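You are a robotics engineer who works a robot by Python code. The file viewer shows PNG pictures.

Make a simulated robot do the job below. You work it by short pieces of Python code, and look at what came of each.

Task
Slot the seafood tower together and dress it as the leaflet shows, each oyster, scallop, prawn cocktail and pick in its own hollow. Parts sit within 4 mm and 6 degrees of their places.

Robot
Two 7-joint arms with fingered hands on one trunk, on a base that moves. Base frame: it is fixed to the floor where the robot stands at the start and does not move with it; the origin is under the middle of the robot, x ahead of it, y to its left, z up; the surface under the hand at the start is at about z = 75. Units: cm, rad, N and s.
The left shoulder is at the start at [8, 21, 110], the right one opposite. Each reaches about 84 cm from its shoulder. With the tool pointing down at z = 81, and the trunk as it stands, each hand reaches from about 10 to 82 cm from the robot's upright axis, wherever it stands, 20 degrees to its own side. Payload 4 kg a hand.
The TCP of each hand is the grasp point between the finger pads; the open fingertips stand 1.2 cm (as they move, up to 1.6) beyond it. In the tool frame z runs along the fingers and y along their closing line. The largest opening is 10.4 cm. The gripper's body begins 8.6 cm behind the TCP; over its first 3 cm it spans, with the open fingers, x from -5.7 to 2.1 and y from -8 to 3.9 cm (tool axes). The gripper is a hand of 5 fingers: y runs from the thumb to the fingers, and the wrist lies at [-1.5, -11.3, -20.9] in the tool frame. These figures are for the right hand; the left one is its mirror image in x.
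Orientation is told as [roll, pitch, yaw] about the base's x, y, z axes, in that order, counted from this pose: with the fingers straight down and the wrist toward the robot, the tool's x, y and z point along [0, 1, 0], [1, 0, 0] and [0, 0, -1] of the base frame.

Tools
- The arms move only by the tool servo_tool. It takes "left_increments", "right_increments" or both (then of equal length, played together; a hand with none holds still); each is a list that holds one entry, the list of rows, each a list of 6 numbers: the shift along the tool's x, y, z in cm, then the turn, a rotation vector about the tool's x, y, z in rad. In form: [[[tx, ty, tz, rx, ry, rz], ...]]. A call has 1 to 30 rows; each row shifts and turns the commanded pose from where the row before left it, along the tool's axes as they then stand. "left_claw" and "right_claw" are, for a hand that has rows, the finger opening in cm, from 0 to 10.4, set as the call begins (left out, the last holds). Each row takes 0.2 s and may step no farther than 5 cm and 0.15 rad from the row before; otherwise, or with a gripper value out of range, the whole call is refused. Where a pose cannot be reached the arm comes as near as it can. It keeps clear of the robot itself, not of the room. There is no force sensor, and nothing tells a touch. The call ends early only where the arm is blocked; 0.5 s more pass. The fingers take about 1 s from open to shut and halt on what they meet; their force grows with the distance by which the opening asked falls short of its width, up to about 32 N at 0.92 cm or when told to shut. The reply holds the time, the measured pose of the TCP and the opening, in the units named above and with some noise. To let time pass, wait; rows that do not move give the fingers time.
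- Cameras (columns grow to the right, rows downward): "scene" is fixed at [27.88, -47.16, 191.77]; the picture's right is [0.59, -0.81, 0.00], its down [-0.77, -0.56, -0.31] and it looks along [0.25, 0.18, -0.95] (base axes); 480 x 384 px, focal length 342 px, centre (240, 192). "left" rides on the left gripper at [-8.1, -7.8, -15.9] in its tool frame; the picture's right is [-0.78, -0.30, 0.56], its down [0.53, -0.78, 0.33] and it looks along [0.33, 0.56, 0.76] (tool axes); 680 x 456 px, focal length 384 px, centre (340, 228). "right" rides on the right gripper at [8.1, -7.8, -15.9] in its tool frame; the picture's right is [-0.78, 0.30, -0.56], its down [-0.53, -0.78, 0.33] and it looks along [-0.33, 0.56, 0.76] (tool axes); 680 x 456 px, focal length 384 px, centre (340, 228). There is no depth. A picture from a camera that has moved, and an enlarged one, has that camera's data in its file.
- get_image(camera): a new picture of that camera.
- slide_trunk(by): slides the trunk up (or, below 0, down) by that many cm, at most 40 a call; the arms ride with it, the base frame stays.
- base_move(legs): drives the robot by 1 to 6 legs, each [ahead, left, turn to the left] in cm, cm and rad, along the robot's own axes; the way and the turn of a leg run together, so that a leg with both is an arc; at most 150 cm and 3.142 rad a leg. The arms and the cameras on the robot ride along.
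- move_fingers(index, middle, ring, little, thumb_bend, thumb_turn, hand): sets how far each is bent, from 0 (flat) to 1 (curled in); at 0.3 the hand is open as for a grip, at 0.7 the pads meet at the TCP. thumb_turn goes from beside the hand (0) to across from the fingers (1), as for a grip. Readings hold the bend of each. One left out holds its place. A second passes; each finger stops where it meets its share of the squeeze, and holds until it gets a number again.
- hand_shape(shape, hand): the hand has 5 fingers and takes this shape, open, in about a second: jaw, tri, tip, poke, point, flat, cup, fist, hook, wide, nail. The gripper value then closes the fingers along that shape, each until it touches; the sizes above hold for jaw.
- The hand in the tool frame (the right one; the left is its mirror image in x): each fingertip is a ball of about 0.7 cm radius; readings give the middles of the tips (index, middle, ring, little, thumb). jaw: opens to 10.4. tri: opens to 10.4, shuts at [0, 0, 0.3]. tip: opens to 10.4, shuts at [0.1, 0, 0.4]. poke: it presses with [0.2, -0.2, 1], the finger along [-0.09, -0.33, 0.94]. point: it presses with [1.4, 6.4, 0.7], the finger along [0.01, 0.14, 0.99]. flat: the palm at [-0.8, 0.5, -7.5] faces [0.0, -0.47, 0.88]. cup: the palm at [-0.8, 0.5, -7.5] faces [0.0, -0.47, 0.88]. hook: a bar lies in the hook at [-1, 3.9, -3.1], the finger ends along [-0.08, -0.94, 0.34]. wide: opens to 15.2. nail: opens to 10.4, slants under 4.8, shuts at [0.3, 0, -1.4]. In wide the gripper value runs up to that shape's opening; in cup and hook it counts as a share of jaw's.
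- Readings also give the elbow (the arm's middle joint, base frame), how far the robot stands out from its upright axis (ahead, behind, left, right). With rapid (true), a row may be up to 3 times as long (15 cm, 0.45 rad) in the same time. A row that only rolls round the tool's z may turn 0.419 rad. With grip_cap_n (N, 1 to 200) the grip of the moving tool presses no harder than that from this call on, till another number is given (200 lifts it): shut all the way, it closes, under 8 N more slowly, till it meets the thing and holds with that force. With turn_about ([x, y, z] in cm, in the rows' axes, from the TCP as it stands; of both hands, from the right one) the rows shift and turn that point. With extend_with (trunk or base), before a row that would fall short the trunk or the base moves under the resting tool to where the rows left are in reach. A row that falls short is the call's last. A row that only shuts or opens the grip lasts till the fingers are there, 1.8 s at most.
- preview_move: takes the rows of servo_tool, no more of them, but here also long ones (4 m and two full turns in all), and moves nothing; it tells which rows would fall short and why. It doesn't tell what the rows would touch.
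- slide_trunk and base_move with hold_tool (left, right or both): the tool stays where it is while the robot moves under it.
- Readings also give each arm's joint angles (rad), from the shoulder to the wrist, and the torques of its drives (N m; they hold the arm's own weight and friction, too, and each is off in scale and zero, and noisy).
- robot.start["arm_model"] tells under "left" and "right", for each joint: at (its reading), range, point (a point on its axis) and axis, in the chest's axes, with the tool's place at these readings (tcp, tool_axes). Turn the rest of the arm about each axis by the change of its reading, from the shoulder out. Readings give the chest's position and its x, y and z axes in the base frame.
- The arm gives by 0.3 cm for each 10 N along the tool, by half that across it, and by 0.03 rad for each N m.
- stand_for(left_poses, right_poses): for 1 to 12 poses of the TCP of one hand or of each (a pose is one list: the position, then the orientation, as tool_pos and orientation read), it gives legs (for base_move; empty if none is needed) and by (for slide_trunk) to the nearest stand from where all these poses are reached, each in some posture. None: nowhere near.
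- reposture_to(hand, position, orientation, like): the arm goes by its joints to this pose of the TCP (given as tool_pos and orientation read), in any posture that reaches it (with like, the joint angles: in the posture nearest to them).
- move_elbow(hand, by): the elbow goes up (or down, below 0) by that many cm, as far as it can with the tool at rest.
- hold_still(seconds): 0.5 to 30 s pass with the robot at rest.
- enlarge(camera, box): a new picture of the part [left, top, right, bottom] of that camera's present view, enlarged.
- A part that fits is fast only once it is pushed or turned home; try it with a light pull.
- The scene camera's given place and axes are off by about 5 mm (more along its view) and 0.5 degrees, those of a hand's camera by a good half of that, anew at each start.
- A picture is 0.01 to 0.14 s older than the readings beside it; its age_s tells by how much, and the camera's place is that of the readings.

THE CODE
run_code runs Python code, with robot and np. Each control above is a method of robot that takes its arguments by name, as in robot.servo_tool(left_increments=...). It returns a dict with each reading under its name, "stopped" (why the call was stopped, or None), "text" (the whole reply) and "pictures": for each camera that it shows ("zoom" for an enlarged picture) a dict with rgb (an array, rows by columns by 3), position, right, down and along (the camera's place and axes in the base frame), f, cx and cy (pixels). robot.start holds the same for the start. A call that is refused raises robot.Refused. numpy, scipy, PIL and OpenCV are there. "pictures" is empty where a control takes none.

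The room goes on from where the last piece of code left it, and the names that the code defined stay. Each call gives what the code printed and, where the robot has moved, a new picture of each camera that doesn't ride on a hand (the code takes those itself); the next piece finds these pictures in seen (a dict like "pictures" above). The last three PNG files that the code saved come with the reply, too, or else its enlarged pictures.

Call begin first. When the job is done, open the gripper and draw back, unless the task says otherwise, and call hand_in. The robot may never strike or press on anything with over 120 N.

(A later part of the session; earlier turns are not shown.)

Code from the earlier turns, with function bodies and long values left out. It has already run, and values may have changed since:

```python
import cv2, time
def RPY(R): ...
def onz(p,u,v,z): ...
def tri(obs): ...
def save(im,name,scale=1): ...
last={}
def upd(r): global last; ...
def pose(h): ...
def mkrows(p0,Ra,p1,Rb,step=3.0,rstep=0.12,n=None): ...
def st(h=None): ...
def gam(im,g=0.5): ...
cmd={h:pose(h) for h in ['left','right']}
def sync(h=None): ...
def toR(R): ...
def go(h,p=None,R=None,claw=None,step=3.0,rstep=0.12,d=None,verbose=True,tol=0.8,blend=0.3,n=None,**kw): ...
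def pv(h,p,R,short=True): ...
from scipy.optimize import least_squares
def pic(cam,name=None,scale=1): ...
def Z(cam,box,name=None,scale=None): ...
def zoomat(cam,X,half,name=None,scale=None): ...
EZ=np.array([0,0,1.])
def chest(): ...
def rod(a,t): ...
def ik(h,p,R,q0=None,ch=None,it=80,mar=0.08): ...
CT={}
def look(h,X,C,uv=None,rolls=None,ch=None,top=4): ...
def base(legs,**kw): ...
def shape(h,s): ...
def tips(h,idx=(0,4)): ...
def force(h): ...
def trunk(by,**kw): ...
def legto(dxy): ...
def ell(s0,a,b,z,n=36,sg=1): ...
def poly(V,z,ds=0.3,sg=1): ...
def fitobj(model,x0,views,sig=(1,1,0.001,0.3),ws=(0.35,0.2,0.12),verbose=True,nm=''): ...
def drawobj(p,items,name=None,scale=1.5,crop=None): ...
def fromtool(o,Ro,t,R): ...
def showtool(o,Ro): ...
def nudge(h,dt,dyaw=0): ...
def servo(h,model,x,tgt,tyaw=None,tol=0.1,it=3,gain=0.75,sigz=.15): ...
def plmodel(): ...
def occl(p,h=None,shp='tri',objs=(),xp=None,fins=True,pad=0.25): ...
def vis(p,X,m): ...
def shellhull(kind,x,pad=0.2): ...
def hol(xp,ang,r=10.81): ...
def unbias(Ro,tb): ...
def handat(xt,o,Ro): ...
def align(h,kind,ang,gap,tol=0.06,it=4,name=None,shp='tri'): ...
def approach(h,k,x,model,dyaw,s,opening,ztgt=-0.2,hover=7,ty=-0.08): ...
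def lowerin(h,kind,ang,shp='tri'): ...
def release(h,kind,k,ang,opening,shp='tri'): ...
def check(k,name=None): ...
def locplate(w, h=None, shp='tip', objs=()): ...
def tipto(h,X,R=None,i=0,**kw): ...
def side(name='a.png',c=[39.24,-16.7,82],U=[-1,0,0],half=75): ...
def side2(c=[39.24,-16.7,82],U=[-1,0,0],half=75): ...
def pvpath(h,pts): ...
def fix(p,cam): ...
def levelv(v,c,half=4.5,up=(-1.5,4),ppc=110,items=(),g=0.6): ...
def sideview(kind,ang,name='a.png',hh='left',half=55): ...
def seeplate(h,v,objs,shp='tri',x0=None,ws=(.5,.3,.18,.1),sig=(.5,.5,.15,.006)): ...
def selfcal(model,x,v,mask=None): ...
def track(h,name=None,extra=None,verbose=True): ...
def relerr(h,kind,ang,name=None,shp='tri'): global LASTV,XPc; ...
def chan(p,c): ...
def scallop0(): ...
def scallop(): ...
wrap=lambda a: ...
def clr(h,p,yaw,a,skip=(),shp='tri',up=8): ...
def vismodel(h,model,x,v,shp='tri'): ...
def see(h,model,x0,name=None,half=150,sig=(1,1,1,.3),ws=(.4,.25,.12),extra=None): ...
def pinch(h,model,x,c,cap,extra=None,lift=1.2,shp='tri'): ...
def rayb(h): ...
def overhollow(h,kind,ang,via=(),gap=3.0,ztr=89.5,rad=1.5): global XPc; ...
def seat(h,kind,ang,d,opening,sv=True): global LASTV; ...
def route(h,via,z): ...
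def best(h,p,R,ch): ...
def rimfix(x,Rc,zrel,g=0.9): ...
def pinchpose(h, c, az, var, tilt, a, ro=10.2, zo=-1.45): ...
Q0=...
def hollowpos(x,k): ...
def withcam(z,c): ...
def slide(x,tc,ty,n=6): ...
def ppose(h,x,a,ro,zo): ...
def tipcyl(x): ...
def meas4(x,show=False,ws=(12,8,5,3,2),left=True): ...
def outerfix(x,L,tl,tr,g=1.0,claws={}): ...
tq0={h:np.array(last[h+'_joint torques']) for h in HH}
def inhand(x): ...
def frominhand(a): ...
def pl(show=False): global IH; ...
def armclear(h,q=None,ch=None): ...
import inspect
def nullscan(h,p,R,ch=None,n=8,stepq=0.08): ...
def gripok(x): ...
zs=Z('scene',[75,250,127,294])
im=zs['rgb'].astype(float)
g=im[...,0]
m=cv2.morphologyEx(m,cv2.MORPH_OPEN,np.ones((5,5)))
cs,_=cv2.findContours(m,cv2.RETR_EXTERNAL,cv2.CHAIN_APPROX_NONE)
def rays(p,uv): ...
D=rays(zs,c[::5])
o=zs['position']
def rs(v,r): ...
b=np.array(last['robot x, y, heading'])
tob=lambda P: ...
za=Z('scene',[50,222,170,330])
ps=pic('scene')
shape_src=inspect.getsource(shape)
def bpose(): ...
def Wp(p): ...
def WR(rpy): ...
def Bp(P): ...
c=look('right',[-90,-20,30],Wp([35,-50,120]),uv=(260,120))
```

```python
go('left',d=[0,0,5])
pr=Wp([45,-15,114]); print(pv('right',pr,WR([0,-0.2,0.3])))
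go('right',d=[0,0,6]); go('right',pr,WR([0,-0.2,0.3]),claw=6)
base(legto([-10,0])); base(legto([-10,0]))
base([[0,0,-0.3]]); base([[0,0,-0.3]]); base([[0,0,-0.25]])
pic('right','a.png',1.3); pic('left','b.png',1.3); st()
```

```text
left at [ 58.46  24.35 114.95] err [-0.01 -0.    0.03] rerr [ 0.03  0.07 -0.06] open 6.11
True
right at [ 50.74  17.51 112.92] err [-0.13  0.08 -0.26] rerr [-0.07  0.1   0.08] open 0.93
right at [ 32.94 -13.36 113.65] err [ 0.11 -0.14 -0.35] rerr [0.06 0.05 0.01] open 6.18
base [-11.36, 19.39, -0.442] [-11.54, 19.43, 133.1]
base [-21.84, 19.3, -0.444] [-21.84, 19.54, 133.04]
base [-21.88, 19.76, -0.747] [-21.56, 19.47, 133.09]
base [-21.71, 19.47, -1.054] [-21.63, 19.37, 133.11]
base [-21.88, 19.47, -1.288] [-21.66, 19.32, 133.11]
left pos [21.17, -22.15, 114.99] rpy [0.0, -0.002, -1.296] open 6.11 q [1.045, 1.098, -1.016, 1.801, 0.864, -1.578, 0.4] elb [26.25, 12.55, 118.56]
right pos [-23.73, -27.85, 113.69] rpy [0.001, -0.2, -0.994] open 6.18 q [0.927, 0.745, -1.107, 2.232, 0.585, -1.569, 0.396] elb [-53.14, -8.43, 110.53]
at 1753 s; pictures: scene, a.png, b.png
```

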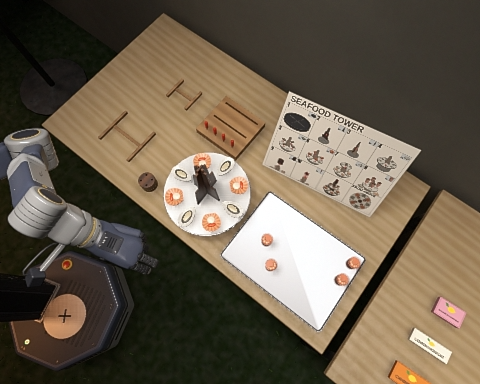

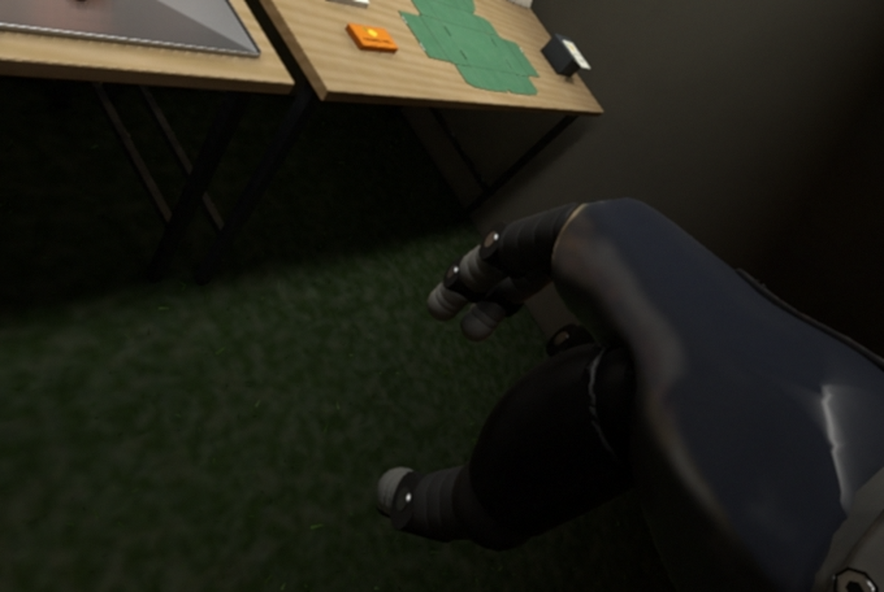

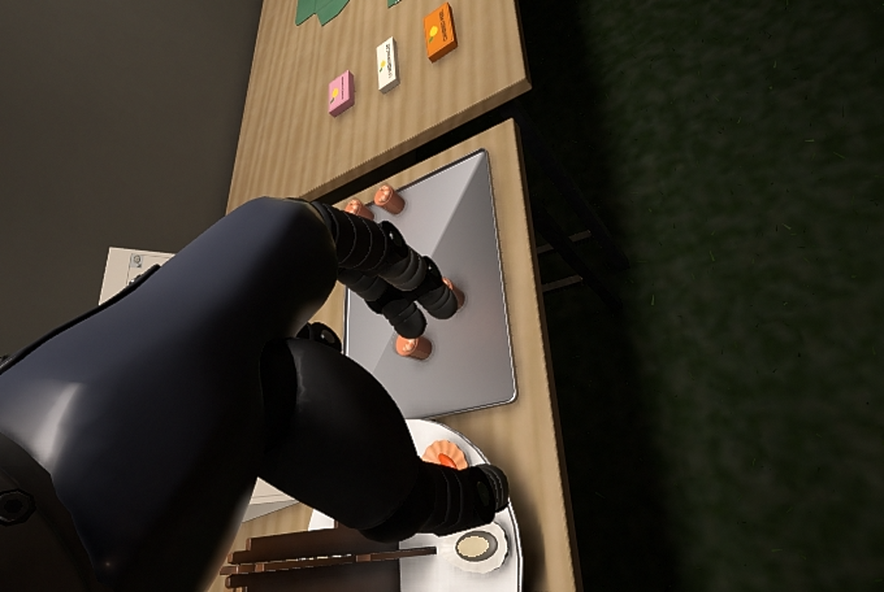

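```python
pr=Wp([38,-42,114]); Rr=WR([0,-0.1,-0.9])
if pv('right',pr,Rr):
    go('right',pr,Rr); p=pic('right'); save(gam(p['rgb'],0.55),'a.png',1.3)
    for uv in ((10,10),(340,10),(670,10),(10,440),(340,228),(670,440)): print(uv,onz(p,*uv,0))
st('right')
```

```text
right at [-51.92 -28.83 113.83] err [-0.31 -0.09 -0.17] rerr [ 0.02  0.13 -0.01] open 6.18
(10, 10) [ -35.11 -164.94    0.  ]
(340, 10) [-210.38 -254.39    0.  ]
(670, 10) [5682.44 2753.18    0.  ]
(10, 440) [-38.04 -28.73   0.  ]
(340, 228) [-156.04  -84.78    0.  ]
(670, 440) [-435.22   93.98    0.  ]
right pos [-51.92, -28.83, 113.83] rpy [-0.002, -0.101, -2.188] open 6.18 q [1.299, 0.728, -0.922, 2.201, 0.197, -1.988, 0.719] elb [-57.48, -2.34, 110.24]
at 1755 s; pictures: scene, a.png
```

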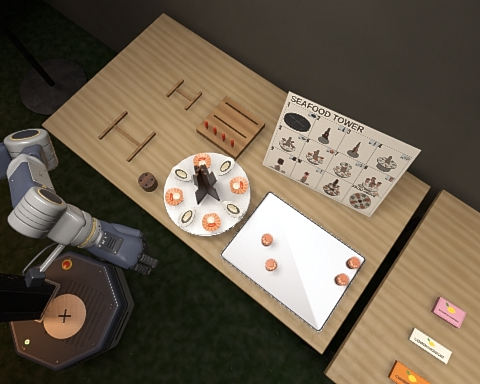

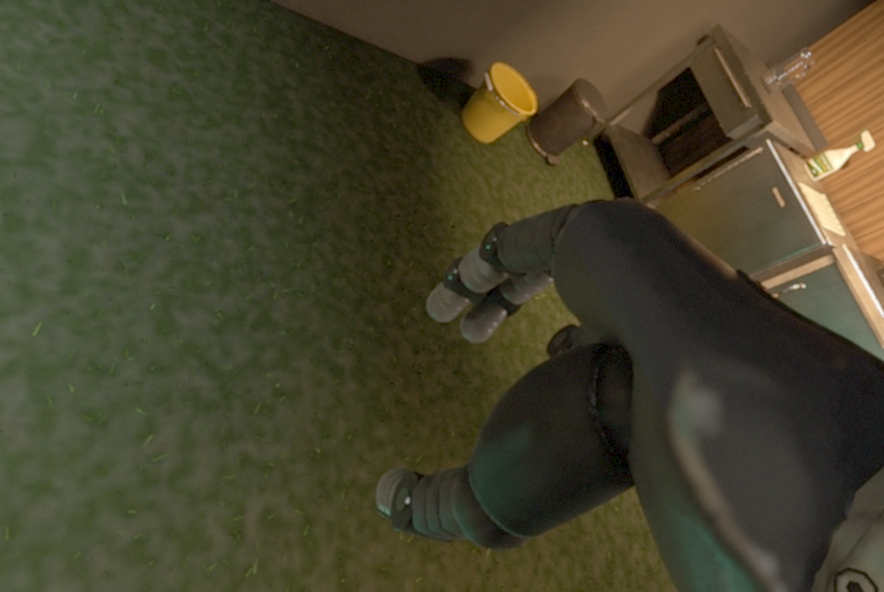

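```python
base(legto([-11,0]))
go('right',Wp([45,-25,110]),WR([0,0,0.5]))
go('left',Wp([45,25,110]),WR([0,0,-0.5]))
print(last['left_elbow'],last['stands out'])
trunk(-20); trunk(-20)
print(last['chest position']); st()
b=bpose(); ch=chest()
for h,sg in (('left',-1),('right',1)):
    for X in ([3,-3,27],[20,-3,27]):
        for yaw in (1.0,1.57,2.1):
            r=best(h,Wp(X),WR([0,0,sg*yaw]),ch); print(h,X,yaw,None if r is None else (r[0],round(r[2],2),Bp(r[3][3])))
```

```text
base [-32.93, 19.85, -1.302] [-33.02, 19.41, 133.18]
right at [-44.71 -30.08 110.16] err [0.37 0.09 0.16] rerr [-0.16 -0.16  0.17] open 6.18
left at [  3.37 -16.88 110.06] err [0.22 0.   0.06] rerr [ 0.09 -0.14 -0.  ] open 6.11
[12.48, 18.24, 113.92] [51.8, 27.0, 50.7, 47.0]
[-32.96, 19.68, 93.32]
left pos [3.34, -16.77, 70.02] rpy [0.001, 0.0, -1.805] open 6.11 q [1.241, 0.897, -1.14, 1.977, 1.068, -1.503, -0.079] elb [12.28, 18.28, 73.69]
right pos [-44.91, -29.97, 70.23] rpy [-0.002, 0.0, -0.8] open 6.18 q [1.148, 0.771, -0.988, 1.991, 0.967, -1.63, -0.134] elb [-67.72, -5.33, 71.12]
left [3, -3, 27] 1.0 (array([-0.08, -0.68, -0.58,  1.14,  0.87,  0.04, -1.44]), np.float64(0.71), array([-12.17,  23.67,  70.99]))
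left [3, -3, 27] 1.57 (array([-0.13, -0.58, -0.51,  1.2 ,  0.71, -0.44, -1.67]), np.float64(0.65), array([-9.76, 24.23, 69.11]))
left [3, -3, 27] 2.1 (array([-0.1 , -0.42, -0.59,  1.17,  0.58, -0.82, -1.86]), np.float64(0.62), array([-5.78, 23.53, 66.59]))
left [20, -3, 27] 1.0 (array([ 0.11, -0.38, -0.58,  1.16,  0.48, -0.34, -1.04]), np.float64(0.53), array([-4.84, 20.66, 66.03]))
left [20, -3, 27] 1.57 (array([ 0.06, -0.21, -0.56,  1.1 ,  0.71, -0.74, -1.6 ]), np.float64(0.53), array([ 0.01, 21.6 , 64.27]))
left [20, -3, 27] 2.1 (array([ 0.02,  0.02, -0.72,  0.95,  0.79, -1.02, -1.86]), np.float64(0.62), array([ 6.95, 22.34, 63.27]))
right [3, -3, 27] 1.0 (array([ 0.03, -0.8 , -0.28,  1.21,  1.62, -0.28, -2.42]), np.float64(0.81), array([-14.95, -20.98,  73.9 ]))
right [3, -3, 27] 1.57 (array([-0.14, -0.67, -0.26,  1.26,  0.91, -0.57, -2.01]), np.float64(0.71), array([-11.87, -24.42,  71.04]))
right [3, -3, 27] 2.1 (array([-0.18, -0.52, -0.32,  1.25,  0.64, -0.91, -2.08]), np.float64(0.69), array([ -8.19, -24.61,  68.27]))
right [20, -3, 27] 1.0 (array([ 0.56, -0.54, -0.39,  1.23,  0.74, -0.64, -1.82]), np.float64(0.63), array([ -6.77, -12.62,  68.5 ]))
right [20, -3, 27] 1.57 (array([ 0.56, -0.35, -0.51,  1.17,  0.58, -1.  , -2.  ]), np.float64(0.67), array([ -2.67, -15.45,  65.77]))
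right [20, -3, 27] 2.1 (array([ 0.61, -0.15, -0.82,  1.04,  0.54, -1.22, -2.15]), np.float64(0.72), array([  2.48, -18.88,  63.87]))
at 1768 s; pictures: scene
```

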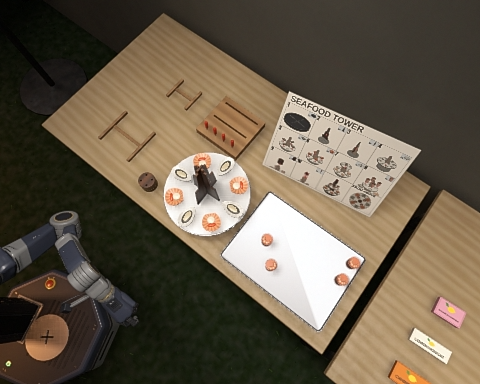

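```python
shape('left','tri')
RL=WR([0,0,-1.57])
print(pvpath('left',[(Wp([35,15,58]),WR([0,0,-1.2])),(Wp([22,2,46]),RL)]))
go('left',Wp([35,15,58]),WR([0,0,-1.2]),claw=0); go('left',Wp([22,2,46]),RL)
st('left')
def pvrows(h,pts,ns):
    p0,Ra=cmd[h]; rows=[]
    for (p,R),n in zip(pts,ns):
        R=toR(R); rows+=mkrows(p0,Ra,p,R,n=n); p0,Ra=np.array(p,float),R
    return robot.preview_move(**{h+'_increments':[rows]})['text']
for X in ([22,2],[10,-3],[3,-3]):
    print(X,pvrows('left',[(Wp([*X,42]),RL),(Wp([*X,22]),RL)],[5,20]))
pic('left','a.png',1.3)
```

```text
every row is in reach
left fingertips at the last pose, as now bent (base frame): [[-31.0, -1.6, 45.7], [-30.5, -3.2, 45.6], [-23.7, -3.1, 51.6], [-23.3, -4.1, 52.2], [-19.3, 0.7, 45.8]]
True
left at [-8.94 -9.71 58.14] err [0.2  0.19 0.14] rerr [-0.02 -0.16  0.11] open 6.02
left at [-25.11  -0.77  46.13] err [0.02 0.05 0.13] rerr [ 0.13 -0.02  0.11] open 0.01
left pos [-25.11, -0.77, 46.13] rpy [-0.002, 0.001, -2.87] open 0.01 q [1.428, 0.63, -2.457, 1.916, 0.777, -0.869, -0.674] elb [8.05, 21.43, 69.84]
[22, 2] left hand would fall short: row 21, 22, 23, 24, 25 (row 21: the arm would meet the robot's body; short by 0.5 cm and 0.0 rad; no clear posture reaches the last pose from here; it does with the base -7.1 cm ahead and -7.1 to the left; with extend_with the robot looks for a place from which the rows are in reach)
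left fingertips at the last pose, as now bent (base frame): [[-25.7, -0.3, 21.6], [-25.0, -1.8, 21.7], [-23.8, -3.2, 28.1], [-23.4, -4.2, 28.7], [-24.8, -0.8, 21.8]]
[10, -3] left hand would fall short: row 3, 4, 5, 6, 7, 8, 9, 11, 12, 14, 16, 20 (row 3: joint 3 at its end (1 is at the shoulder); short by 2.4 cm and 0.0 rad; no clear posture reaches the last pose from here; it does with the base -14.1 cm ahead and 14.1 to the left and the trunk moved by -15.0; with extend_with the robot looks for a place from which the rows are in reach)
left fingertips at the last pose, as now bent (base frame): [[-33.7, 10.0, 21.6], [-33.0, 8.4, 21.7], [-31.8, 7.1, 28.1], [-31.4, 6.0, 28.7], [-32.8, 9.4, 21.8]]
[3, -3] left hand would fall short: row 2, 3, 4, 5, 6, 7, 8, 9, 11, 12, 14, 15, 17, 20 (row 2: joint 3 at its end (1 is at the shoulder); short by 2.9 cm and 0.0 rad; no clear posture reaches the last pose from here; it does with the base -21.2 cm ahead and -21.2 to the left; with extend_with the robot looks for a place from which the rows are in reach)
left fingertips at the last pose, as now bent (base frame): [[-35.5, 16.7, 21.6], [-34.9, 15.1, 21.7], [-33.7, 13.8, 28.1], [-33.3, 12.8, 28.7], [-34.7, 16.1, 21.8]]
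at 1774 s; pictures: scene, a.png
```

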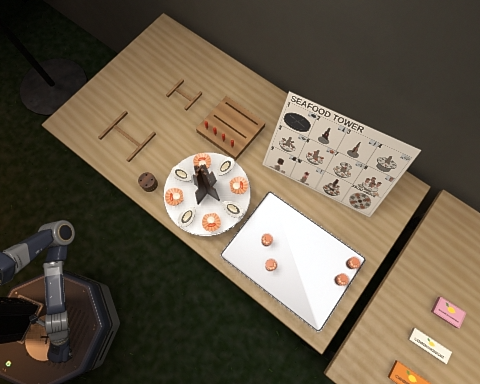

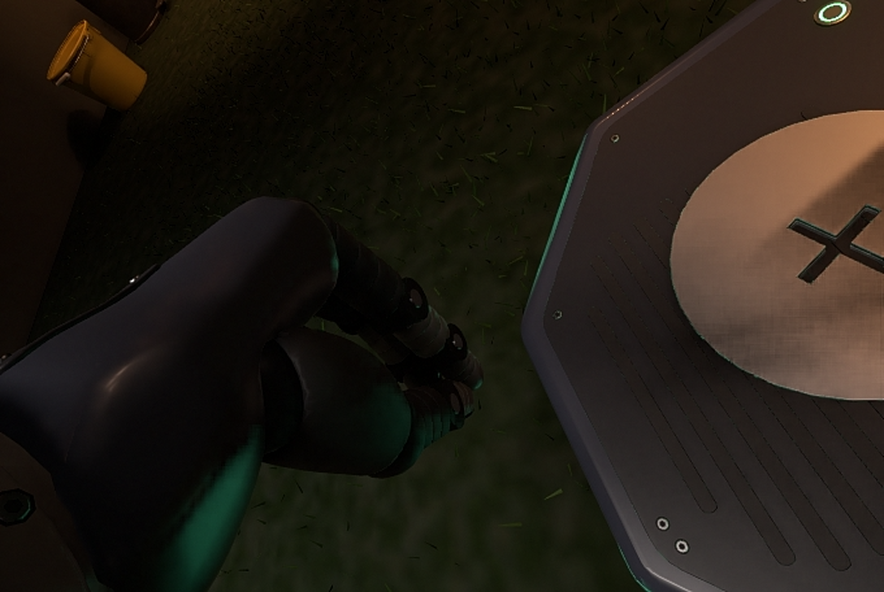

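```python
go('left',Wp([27,14,48]),WR([0,0,-1.9]))
pA=pic('left'); save(gam(pA['rgb'],0.6),'a.png',1.5)
sA=zoomat('scene',Wp([5,-8,25]),50); save(gam(sA['rgb'],0.6),'b.png',2)
```

```text
left at [-12.25  -2.56  47.88] err [-0.02 -0.11 -0.12] rerr [-0.16  0.24 -0.01] open 0.01
at 1776 s; pictures: scene, a.png, b.png
```

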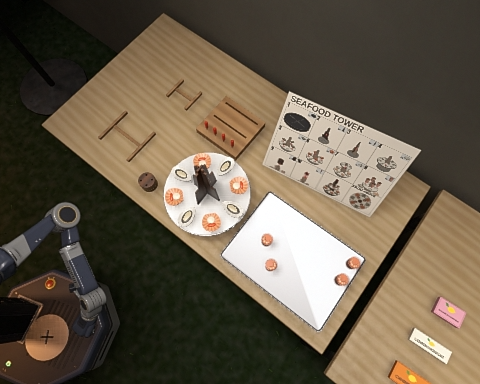

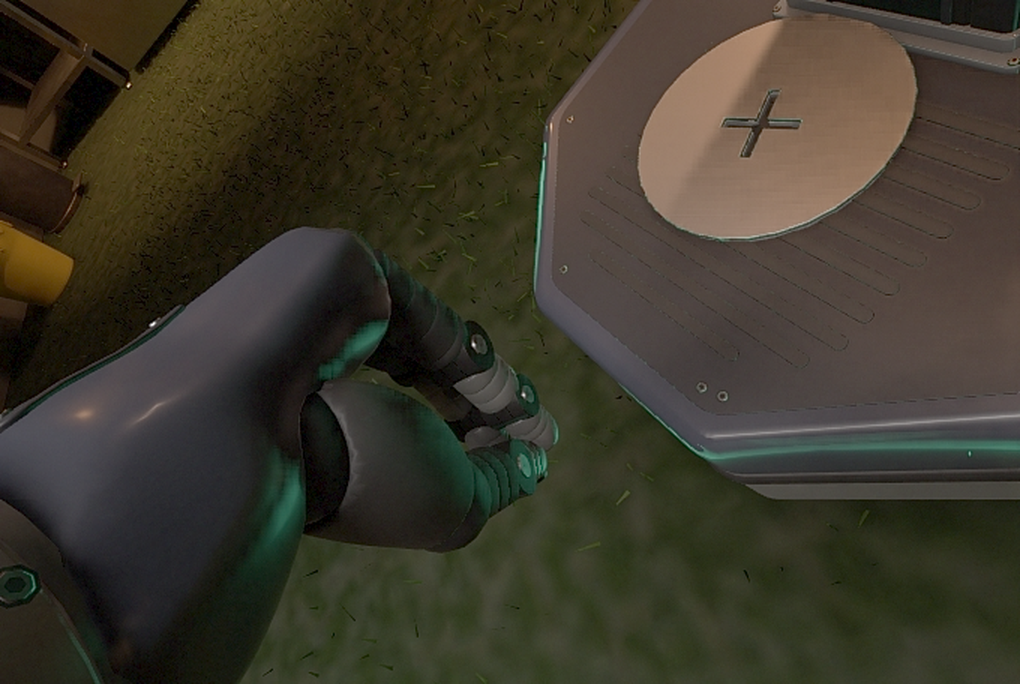

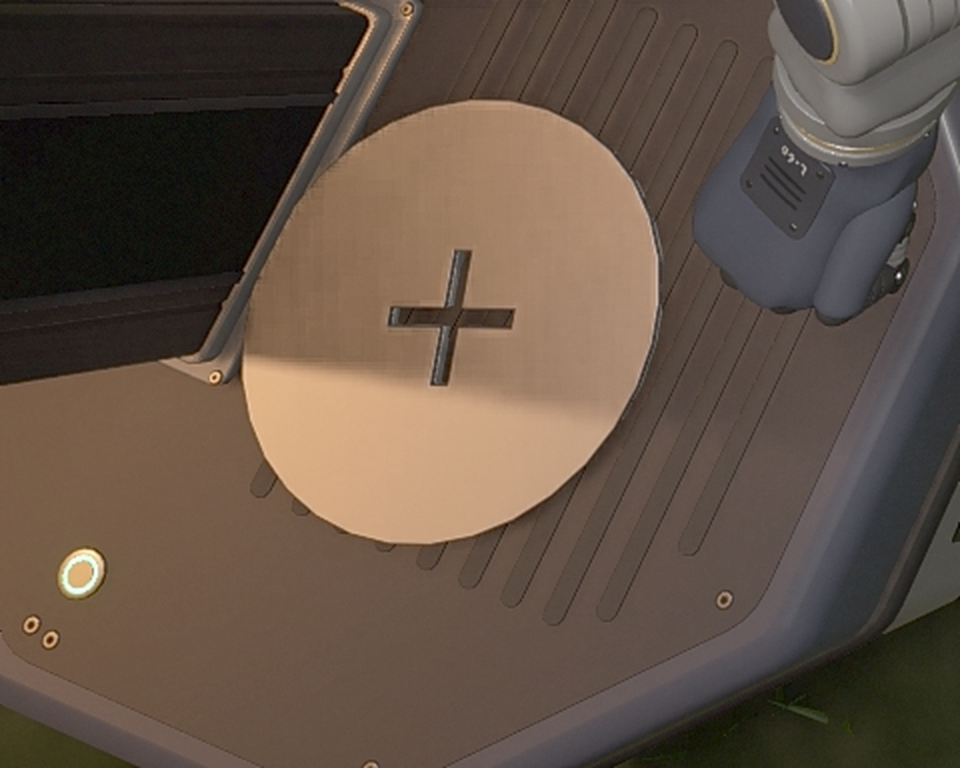

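```python
def T2(a,b): X,e=tri([(pA,a[0]/1.5,a[1]/1.5),(sA,b[0]/2,b[1]/2)]); print(Bp(X),np.round(e,2)); return X
Xc=T2((762,123),(451,318)); T2((564,269),(724,599)); T2((570,119),(371,767)); T2((779,6),(215,377)); T2((1013,62),(406,8))
def crossV(a,w): return [(a,-w),(a,w),(w,w),(w,a),(-w,a),(-w,w),(-a,w),(-a,-w),(-w,-w),(-w,-a),(w,-a),(w,-w)]
def backmodel(r=9.55,a=2.95,w=0.43): return [(*ell(0,r,r,0,72),'g'),(*poly(crossV(a,w),0,0.4,sg=-1),'g')]
e1=onz(sA,514/2,319/2,Xc[2])-onz(sA,390/2,317/2,Xc[2]); yaw=np.arctan2(e1[1],e1[0]); print(np.linalg.norm(e1),np.degrees(yaw-bpose()[2]))
for r in (9.41,9.55,9.68):
    xd=fitobj(backmodel(r),[*Xc,yaw],[pA,sA],sig=(1,1,1,0.3),ws=(0.5,0.3,0.15)); print(r,Bp(xd[:3]))
# self-clearance boundary by previews with the left hand
RL=WR([0,0,-1.9])
for X in ([20,10],[24,10],[26,8],[28,6],[30,6]):
    t=pvrows('left',[(Wp([*X,28]),RL),(Wp([*X,23]),RL)],[5,25]); print(X,t.split('\n')[0][:200])
```

```text
[ 3.35 -2.74 25.94] [0.12 0.12]
[20.9  -9.03 25.19] [0.1 0.1]
[  9.43 -20.47  25.55] [0.09 0.09]
[-5.48 -8.64 26.32] [0.15 0.15]
[-5.28  8.63 26.53] [0.05 0.05]
5.82317952718383 19.531660079996108
 [-34.23  15.6   26.63] [-55.4] n 224 med 0.053
9.41 [ 3.75 -2.41 26.63]
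 [-34.47  15.64  26.29] [-55.3] n 251 med 0.033
9.55 [ 3.65 -2.63 26.29]
 [-34.62  15.8   26.12] [-55.1] n 226 med 0.072
9.68 [ 3.45 -2.74 26.12]
[20, 10] every row is in reach
[24, 10] every row is in reach
[26, 8] every row is in reach
[28, 6] every row is in reach
[30, 6] every row is in reach
at 1776 s; pictures: scene
```

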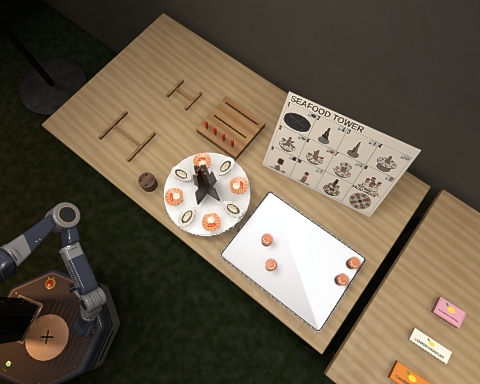

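```python
c=look('left',Wp([6,-14,26]),Wp([30,8,55]),uv=(480,150),top=3)
shape('right','poke'); print(last['right_fingertips'],last['right_bend'])
ch=chest()
for yaw in (1.8,2.1,2.4):
  for X in ([3.5,-2.7,38],[3.5,-2.7,27],[6,-22,27]):
    r=best('right',Wp(X),WR([0,0,yaw]),ch); print(yaw,X,None if r is None else (r[0],round(r[2],2),Bp(r[3][3]),'cam',Bp(Wp(X)+WR([0,0,yaw])@CT['right'][0])))
```

```text
0.66 tcp [-24.4   -5.72  37.16] rpy [-0.63  0.06 -2.9 ] q [ 0.43  0.55 -1.52  0.91  1.53 -1.24 -1.05] elb [ 1.28  7.24 67.49] wr [-11.18 -16.48  53.83]
0.66 tcp [-25.71  -6.9   37.7 ] rpy [-0.52 -0.04 -3.03] q [ 0.37  0.57 -1.49  0.91  1.56 -1.23 -1.21] elb [ 0.84  6.26 67.72] wr [-12.57 -17.28  54.67]
0.66 tcp [-27.12  -7.82  38.48] rpy [-0.4  -0.12  3.11] q [ 0.33  0.58 -1.47  0.93  1.58 -1.23 -1.37] elb [ 0.53  5.55 67.92] wr [-13.97 -17.79  55.7 ]
[[0.16, 0.3, 0.41], [-0.93, -0.3, -4.26], [-2.5, -0.69, -4.9], [-3.84, -0.88, -5.62], [1.06, 0.11, -3.68]] [0.7, 0.9, 0.91, 0.92, 1.0, 0.93]
1.8 [3.5, -2.7, 38] (array([-0.45, -0.79, -0.26,  1.76,  0.58, -0.82, -1.55]), np.float64(0.78), array([-12.03, -31.09,  73.35]), 'cam', array([ -2.6 , -11.81,  53.57]))
1.8 [3.5, -2.7, 27] (array([-0.12, -0.61, -0.28,  1.27,  0.75, -0.75, -2.03]), np.float64(0.68), array([-10.44, -23.75,  69.69]), 'cam', array([ -2.6 , -11.81,  42.57]))
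1.8 [6, -22, 27] (array([-0.75, -0.72,  0.38,  1.22,  1.31, -0.91, -2.38]), np.float64(0.79), array([ -7.92, -34.81,  71.94]), 'cam', array([ -0.1 , -31.11,  42.57]))
2.1 [3.5, -2.7, 38] (array([-0.29, -0.71, -0.3 ,  1.74,  0.51, -1.12, -1.82]), np.float64(0.73), array([-11.78, -27.4 ,  71.6 ]), 'cam', array([  0.36, -13.21,  53.57]))
2.1 [3.5, -2.7, 27] (array([-0.16, -0.52, -0.32,  1.26,  0.63, -0.92, -2.08]), np.float64(0.69), array([ -8.05, -24.15,  68.04]), 'cam', array([  0.36, -13.21,  42.57]))
2.1 [6, -22, 27] (array([-0.99, -0.71,  0.37,  1.23,  1.27, -0.93, -2.38]), np.float64(0.79), array([ -3.95, -38.08,  71.72]), 'cam', array([  2.86, -32.51,  42.57]))
2.4 [3.5, -2.7, 38] (array([-0.27, -0.6 , -0.37,  1.71,  0.44, -1.33, -1.95]), np.float64(0.66), array([ -9.37, -26.55,  69.39]), 'cam', array([  3.61, -13.67,  53.57]))
2.4 [3.5, -2.7, 27] (array([-0.23, -0.41, -0.39,  1.22,  0.55, -1.06, -2.13]), np.float64(0.71), array([ -5.07, -24.71,  66.43]), 'cam', array([  3.61, -13.67,  42.57]))
2.4 [6, -22, 27] (array([-1.2 , -0.69,  0.36,  1.24,  1.19, -0.97, -2.39]), np.float64(0.79), array([  0.05, -39.73,  71.25]), 'cam', array([  6.11, -32.97,  42.57]))
at 1778 s; pictures: scene
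```

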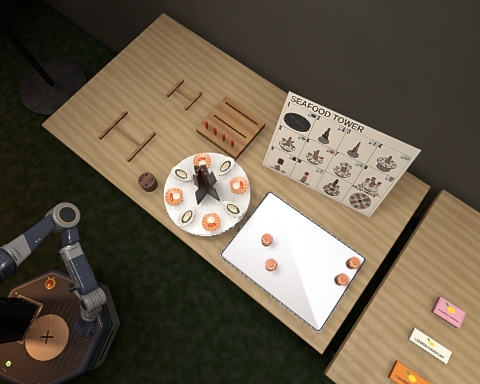

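```python
c=look('left',Wp([6,-14,26]),Wp([36,10,55]),uv=(480,150),top=1)
pL,RL,qL=c[0]
if pv('left',pL,RL): go('left',pL,RL)
Rr=WR([0,0,2.2]); pr=Wp([14,-22,38])
r=best('right',pr,Rr,chest()); print(r[0],Bp(r[3][3]))
qlike=ik('right',pr,Rr,[-0.5,-0.5,-0.3,1.6,0.7,-1.1,-2.0])[0]; print(qlike)
upd(robot.reposture_to(hand='right',position=[float(v) for v in pr],orientation=[float(v) for v in RPY(Rr)],like=[float(v) for v in qlike])); sync('right'); st(); print(last['chest position'],last['stopped'])
p=pic('left'); save(gam(p['rgb'],0.6),'a.png',1.5); p=pic('right'); save(gam(p['rgb'],0.6),'b.png',1.5)
print(pvpath('right',[(Wp([3.5,-2.7,32]),Rr),(Wp([3.5,-2.7,27]),Rr),(Wp([6,-22,27]),Rr)]))
```

```text
0.74 tcp [-18.59  -4.98  37.81] rpy [-0.98  0.42 -2.65] q [ 0.43  0.63 -1.53  0.7   1.65 -1.38 -0.67] elb [ 2.6   5.62 68.88] wr [ -4.55 -18.14  51.89]
left at [-18.79  -5.    37.6 ] err [-0.2  -0.02 -0.21] rerr [0.2  0.01 0.16] open 0.01
[-0.94 -0.7   0.64  1.64  1.04 -1.42 -2.18] [ -4.79 -36.75  71.17]
[-1.01 -0.73  0.64  1.64  1.08 -1.37 -2.16]
left pos [-18.78, -5.01, 37.63] rpy [-0.986, 0.421, -2.647] open 0.01 q [0.436, 0.688, -1.684, 0.702, 1.805, -1.325, -0.679] elb [3.27, 3.91, 70.22]
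right pos [-50.42, 0.47, 38.21] rpy [0.0, -0.002, 0.898] open 0.01 q [-0.988, -0.723, 0.635, 1.646, 1.07, -1.384, -2.157] elb [-70.55, 13.8, 71.58]
[-32.86, 19.61, 93.12] None
every row is in reach
right fingertips at the last pose, as now bent (base frame): [[-52.7, 8.4, 26.5], [-52.0, 7.5, 31.5], [-51.0, 6.2, 32.3], [-50.0, 5.3, 33.0], [-53.1, 8.4, 30.9]]
True
at 1786 s; pictures: scene, a.png, b.png
```

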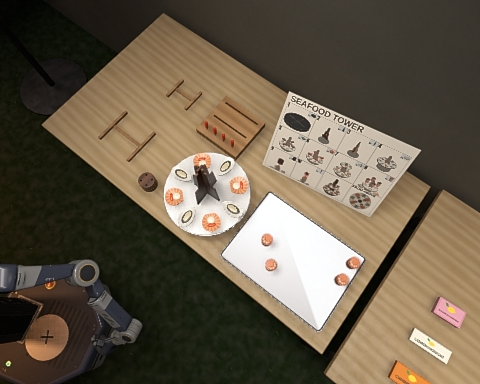

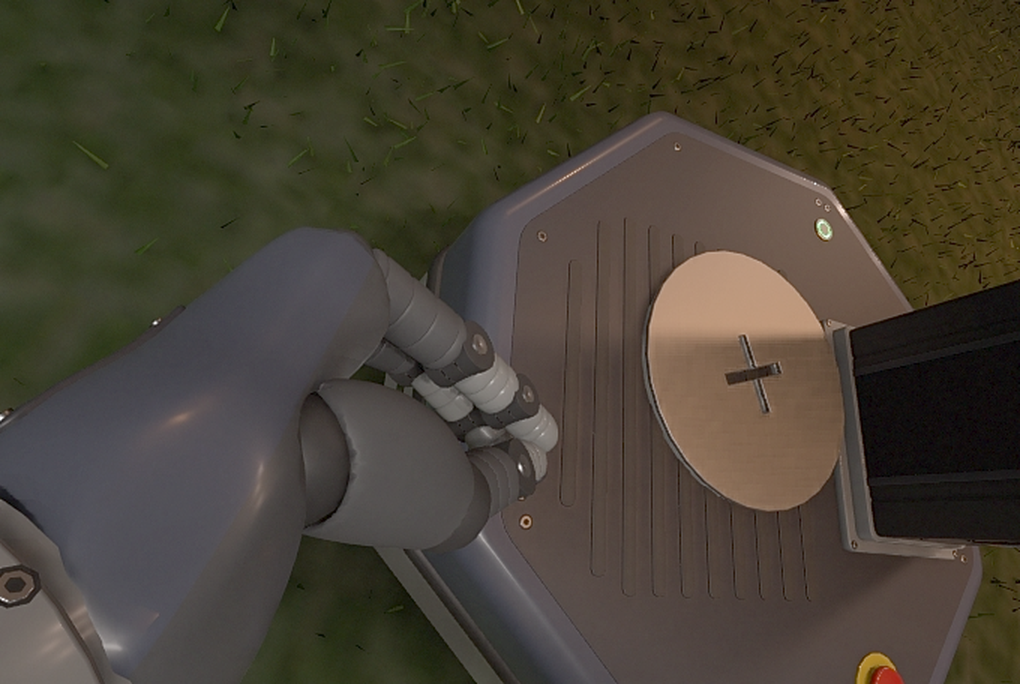

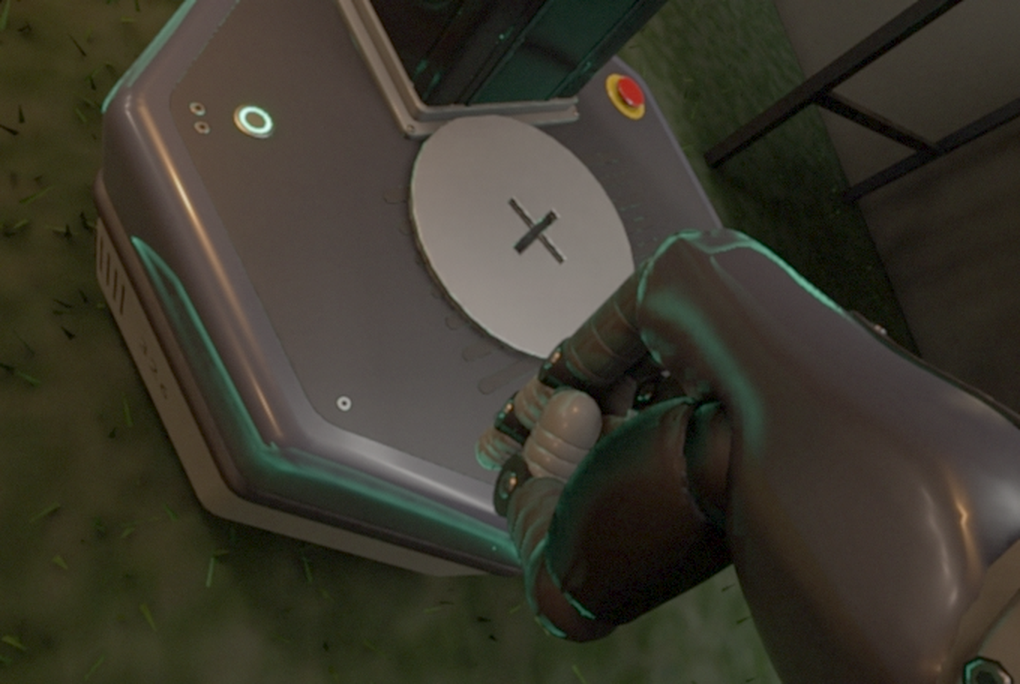

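```python
pl_=pic('left'); pr_=pic('right')
xd=fitobj(backmodel(9.55),xd,[pl_,pr_],sig=(1,1,1,0.3),ws=(0.5,0.3,0.15)); print(Bp(xd[:3]))
for a_,b_ in (((678,146),(343,403)),((823,229),(254,121)),((828,207),(197,108)),((829,323),(411,129))):
    X,e=tri([(pl_,a_[0]/1.5,a_[1]/1.5),(pr_,b_[0]/1.5,b_[1]/1.5)]); print(Bp(X),np.round(e,2))
def octa(ap,z): 
    V=[(ap/np.cos(np.pi/8)*np.cos(t),ap/np.cos(np.pi/8)*np.sin(t)) for t in np.pi/8+np.arange(8)*np.pi/4]; return [(*poly(V,z,1.0),'g')]
b=bpose(); xb_=np.array([b[0],b[1],0,b[2]])
for p,n in ((pl_,'a.png'),(pr_,'b.png')):
    q=dict(p); q['rgb']=gam(p['rgb'],0.6)
    drawobj(q,[(backmodel(),xd),(octa(23,25.3),xb_),(octa(26.5,20),xb_)],n,2)
```

```text
[-34.65  15.81  25.96] [-55.4] n 223 med 0.068
[ 3.44 -2.77 25.96]
[  9.19 -20.71  25.15] [0.09 0.09]
[ -7.29 -18.38  25.26] [0.16 0.16]
[ -8.31 -21.01  25.26] [0.13 0.13]
[-5.61 -8.79 25.92] [0.09 0.09]
at 1786 s; pictures: a.png, b.png
```

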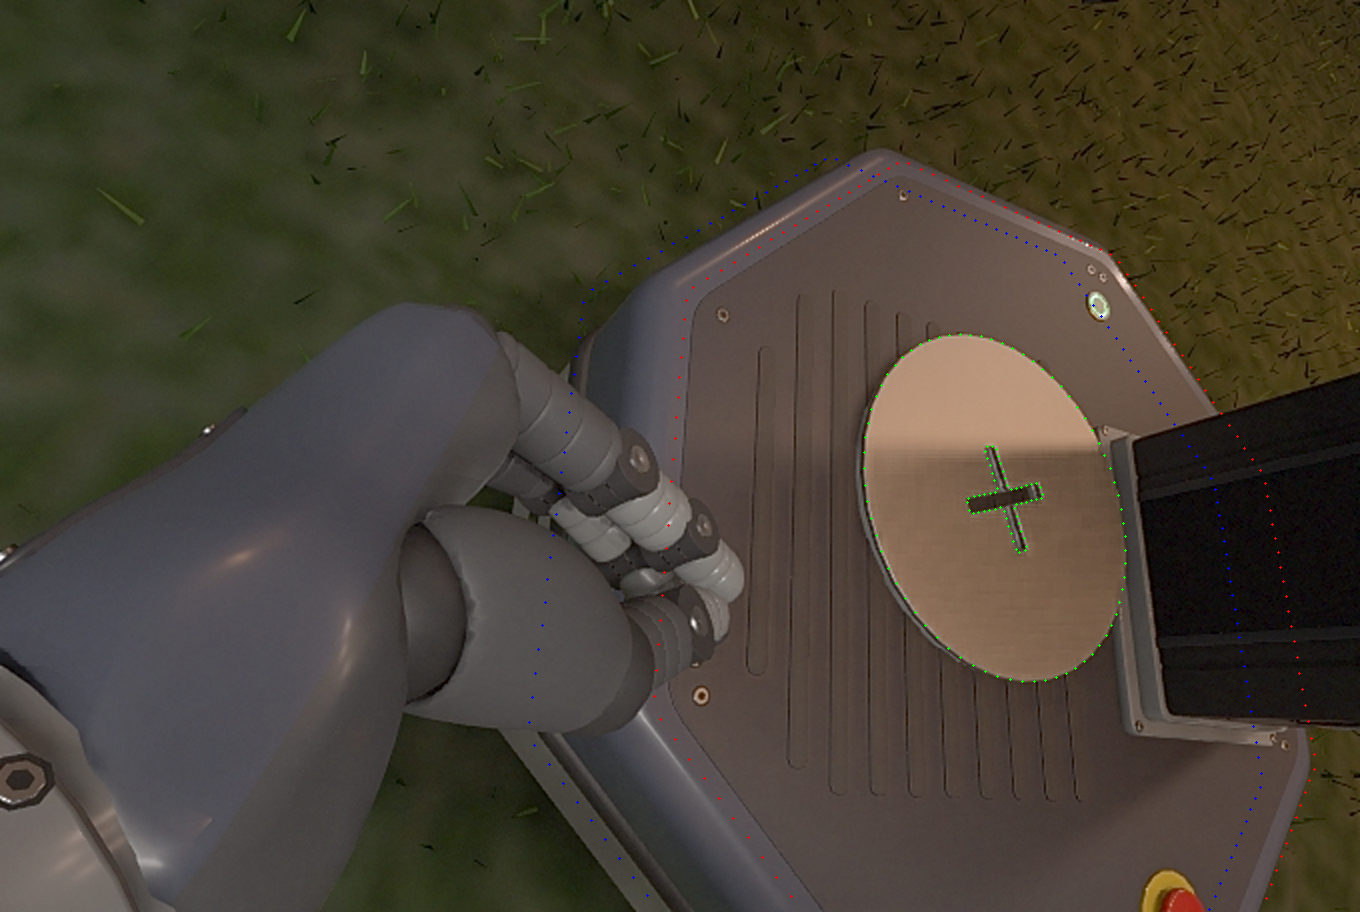

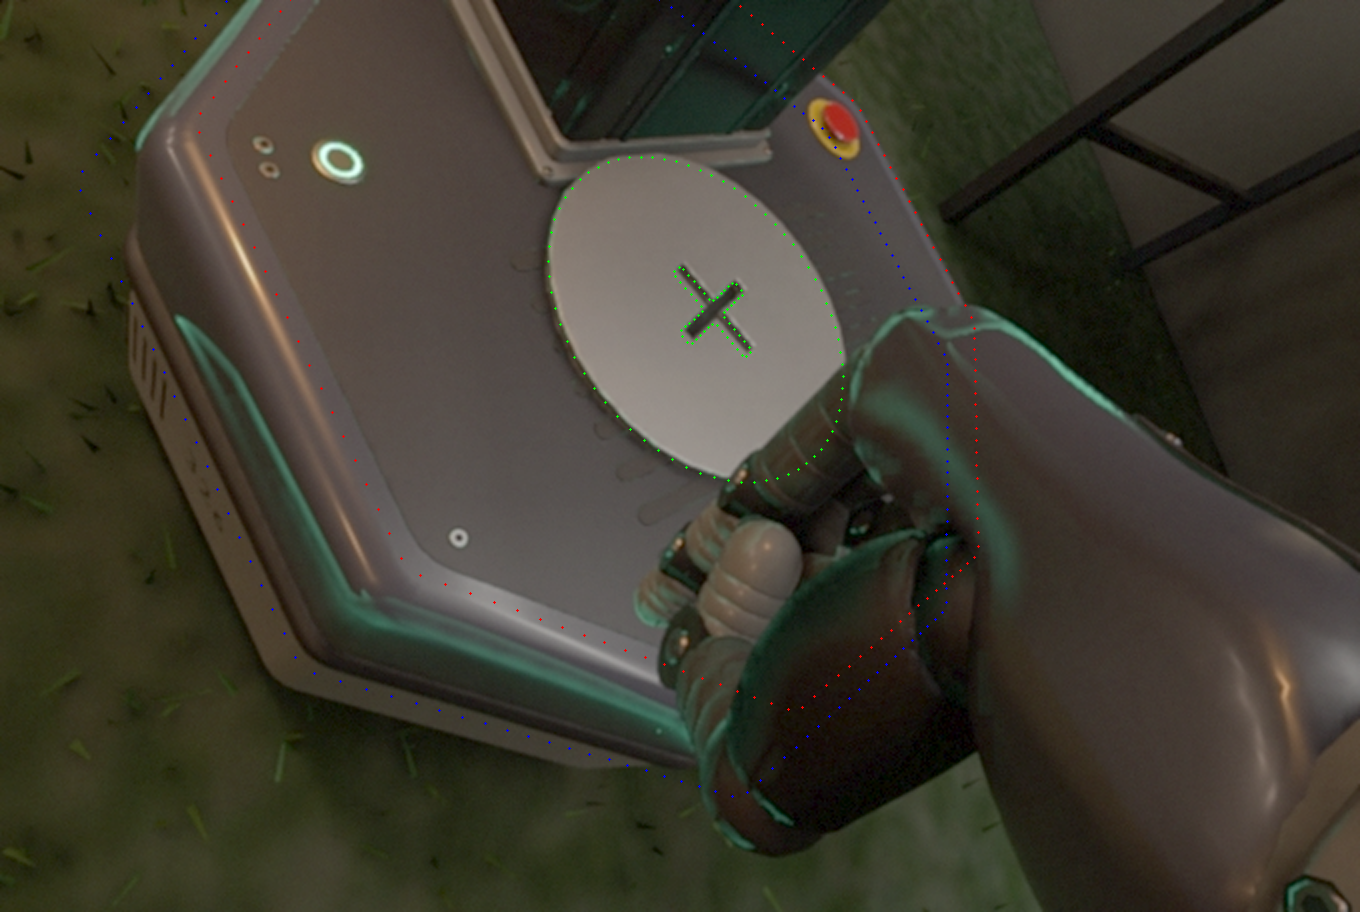

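```python
def tipgo(h,P,R=None,i=0,**kw):
    R=cmd[h][1] if R is None else R
    return go(h,np.array(P)-R@np.array(last[h+'_fingertips'][i]),R,**kw)
tipgo('right',xd[:3]+[0,0,6],Rr); tipgo('right',xd[:3]+[0,0,1.7],Rr,n=4); upd(robot.hold_still(seconds=0.5))
pl_=pic('left'); pr_=pic('right')
xd=fitobj(backmodel(9.55),xd,[pl_,pr_],sig=(1,1,1,0.3),ws=(0.4,0.3,0.15)); print(Bp(xd[:3]))
xr=fitobj(backmodel(9.55),[*xd[:2],26.0,xd[3]],[pr_],sig=(1,1,0.05,0.3),ws=(0.4,0.3,0.15)); print(Bp(xr[:3]))
print(Bp(tips('right',(0,))[0]))
zoomat('left',xd[:3],70,'a.png'); drawobj(pr_,[(backmodel(),xr)],'b.png'); st('right')
```

```text
right at [-34.54  15.61  31.99] err [-0.02 -0.12 -0.27] rerr [ 0.04  0.04 -0.06] open 0.01
right at [-34.5   15.59  27.71] err [ 0.02 -0.14 -0.25] rerr [ 0.09 -0.07 -0.06] open 0.01
 [-34.67  15.86  25.91] [-55.9] n 169 med 0.034
[ 3.39 -2.77 25.91]
 [-34.66  15.92  26.02] [-55.6] n 74 med 0.016
[ 3.33 -2.74 26.02]
[ 3.56 -2.8  27.43]
right pos [-34.52, 15.6, 27.73] rpy [0.0, -0.002, 0.897] open 0.01 q [-0.826, -0.419, -0.164, 1.281, 0.796, -0.799, -1.778] elb [-63.55, 12.45, 66.34]
at 1790 s; pictures: scene, a.png, b.png
```

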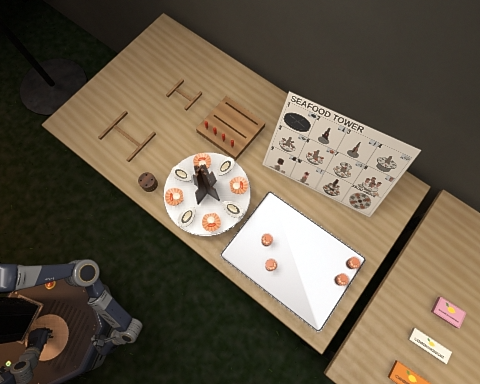

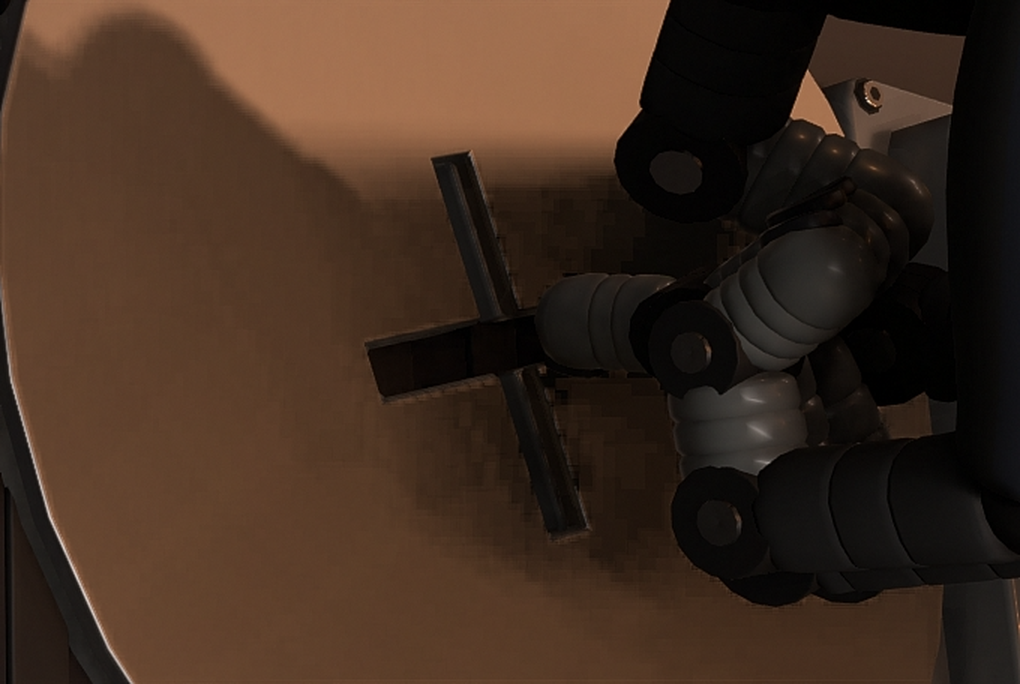

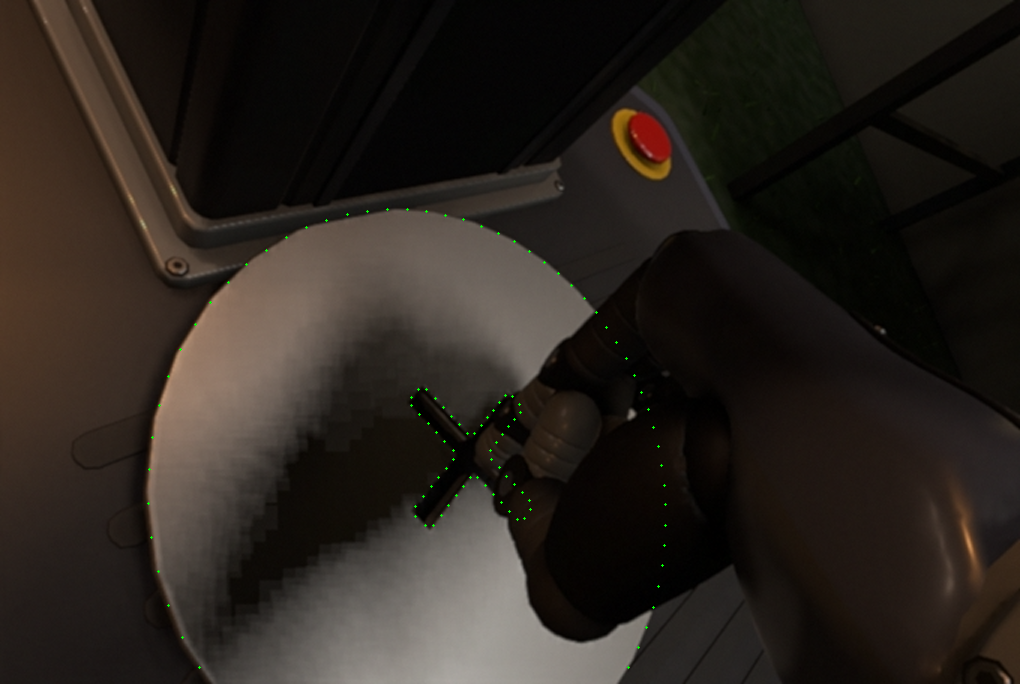

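```python
def tqz(h,n=3):
    a=[]
    for i in range(n): upd(robot.hold_still(seconds=0.5)); a.append(last[h+'_joint torques'])
    tq0[h]=np.mean(a,0)
tqz('right',2)
e=xr[:3]-tips('right',(0,))[0]; go('right',d=[e[0],e[1],-0.6],n=2,verbose=False)
for i in range(4):
    upd(robot.hold_still(seconds=0.5)); print(Bp(tips('right',(0,))[0]),pose('right')[0]-cmd['right'][0],last['right_fingertips'][0],force('right')[:3])
    if i<3: go('right',d=[0,0,-0.22],n=1,verbose=False)
z=zoomat('left',xd[:3],70); save(gam(z['rgb'],0.6),'a.png',1.5)
```

```text
[ 3.18 -2.45 26.77] [ 0.24  0.14 -0.21] [0.16, -0.02, 0.3] [-0.55  0.12  0.29]
[ 3.08 -2.75 26.61] [-0.03  0.11 -0.15] [0.22, -0.01, 0.3] [-0.25  0.01  0.6 ]
[ 3.08 -2.71 26.41] [ 0.01  0.17 -0.09] [0.19, -0.05, 0.34] [ 0.26 -0.17  0.09]
[ 3.   -2.92 26.41] [-0.01  0.21 -0.01] [0.34, -0.19, 0.2] [ 0.27  1.21 -2.17]
at 1796 s; pictures: scene, a.png
```

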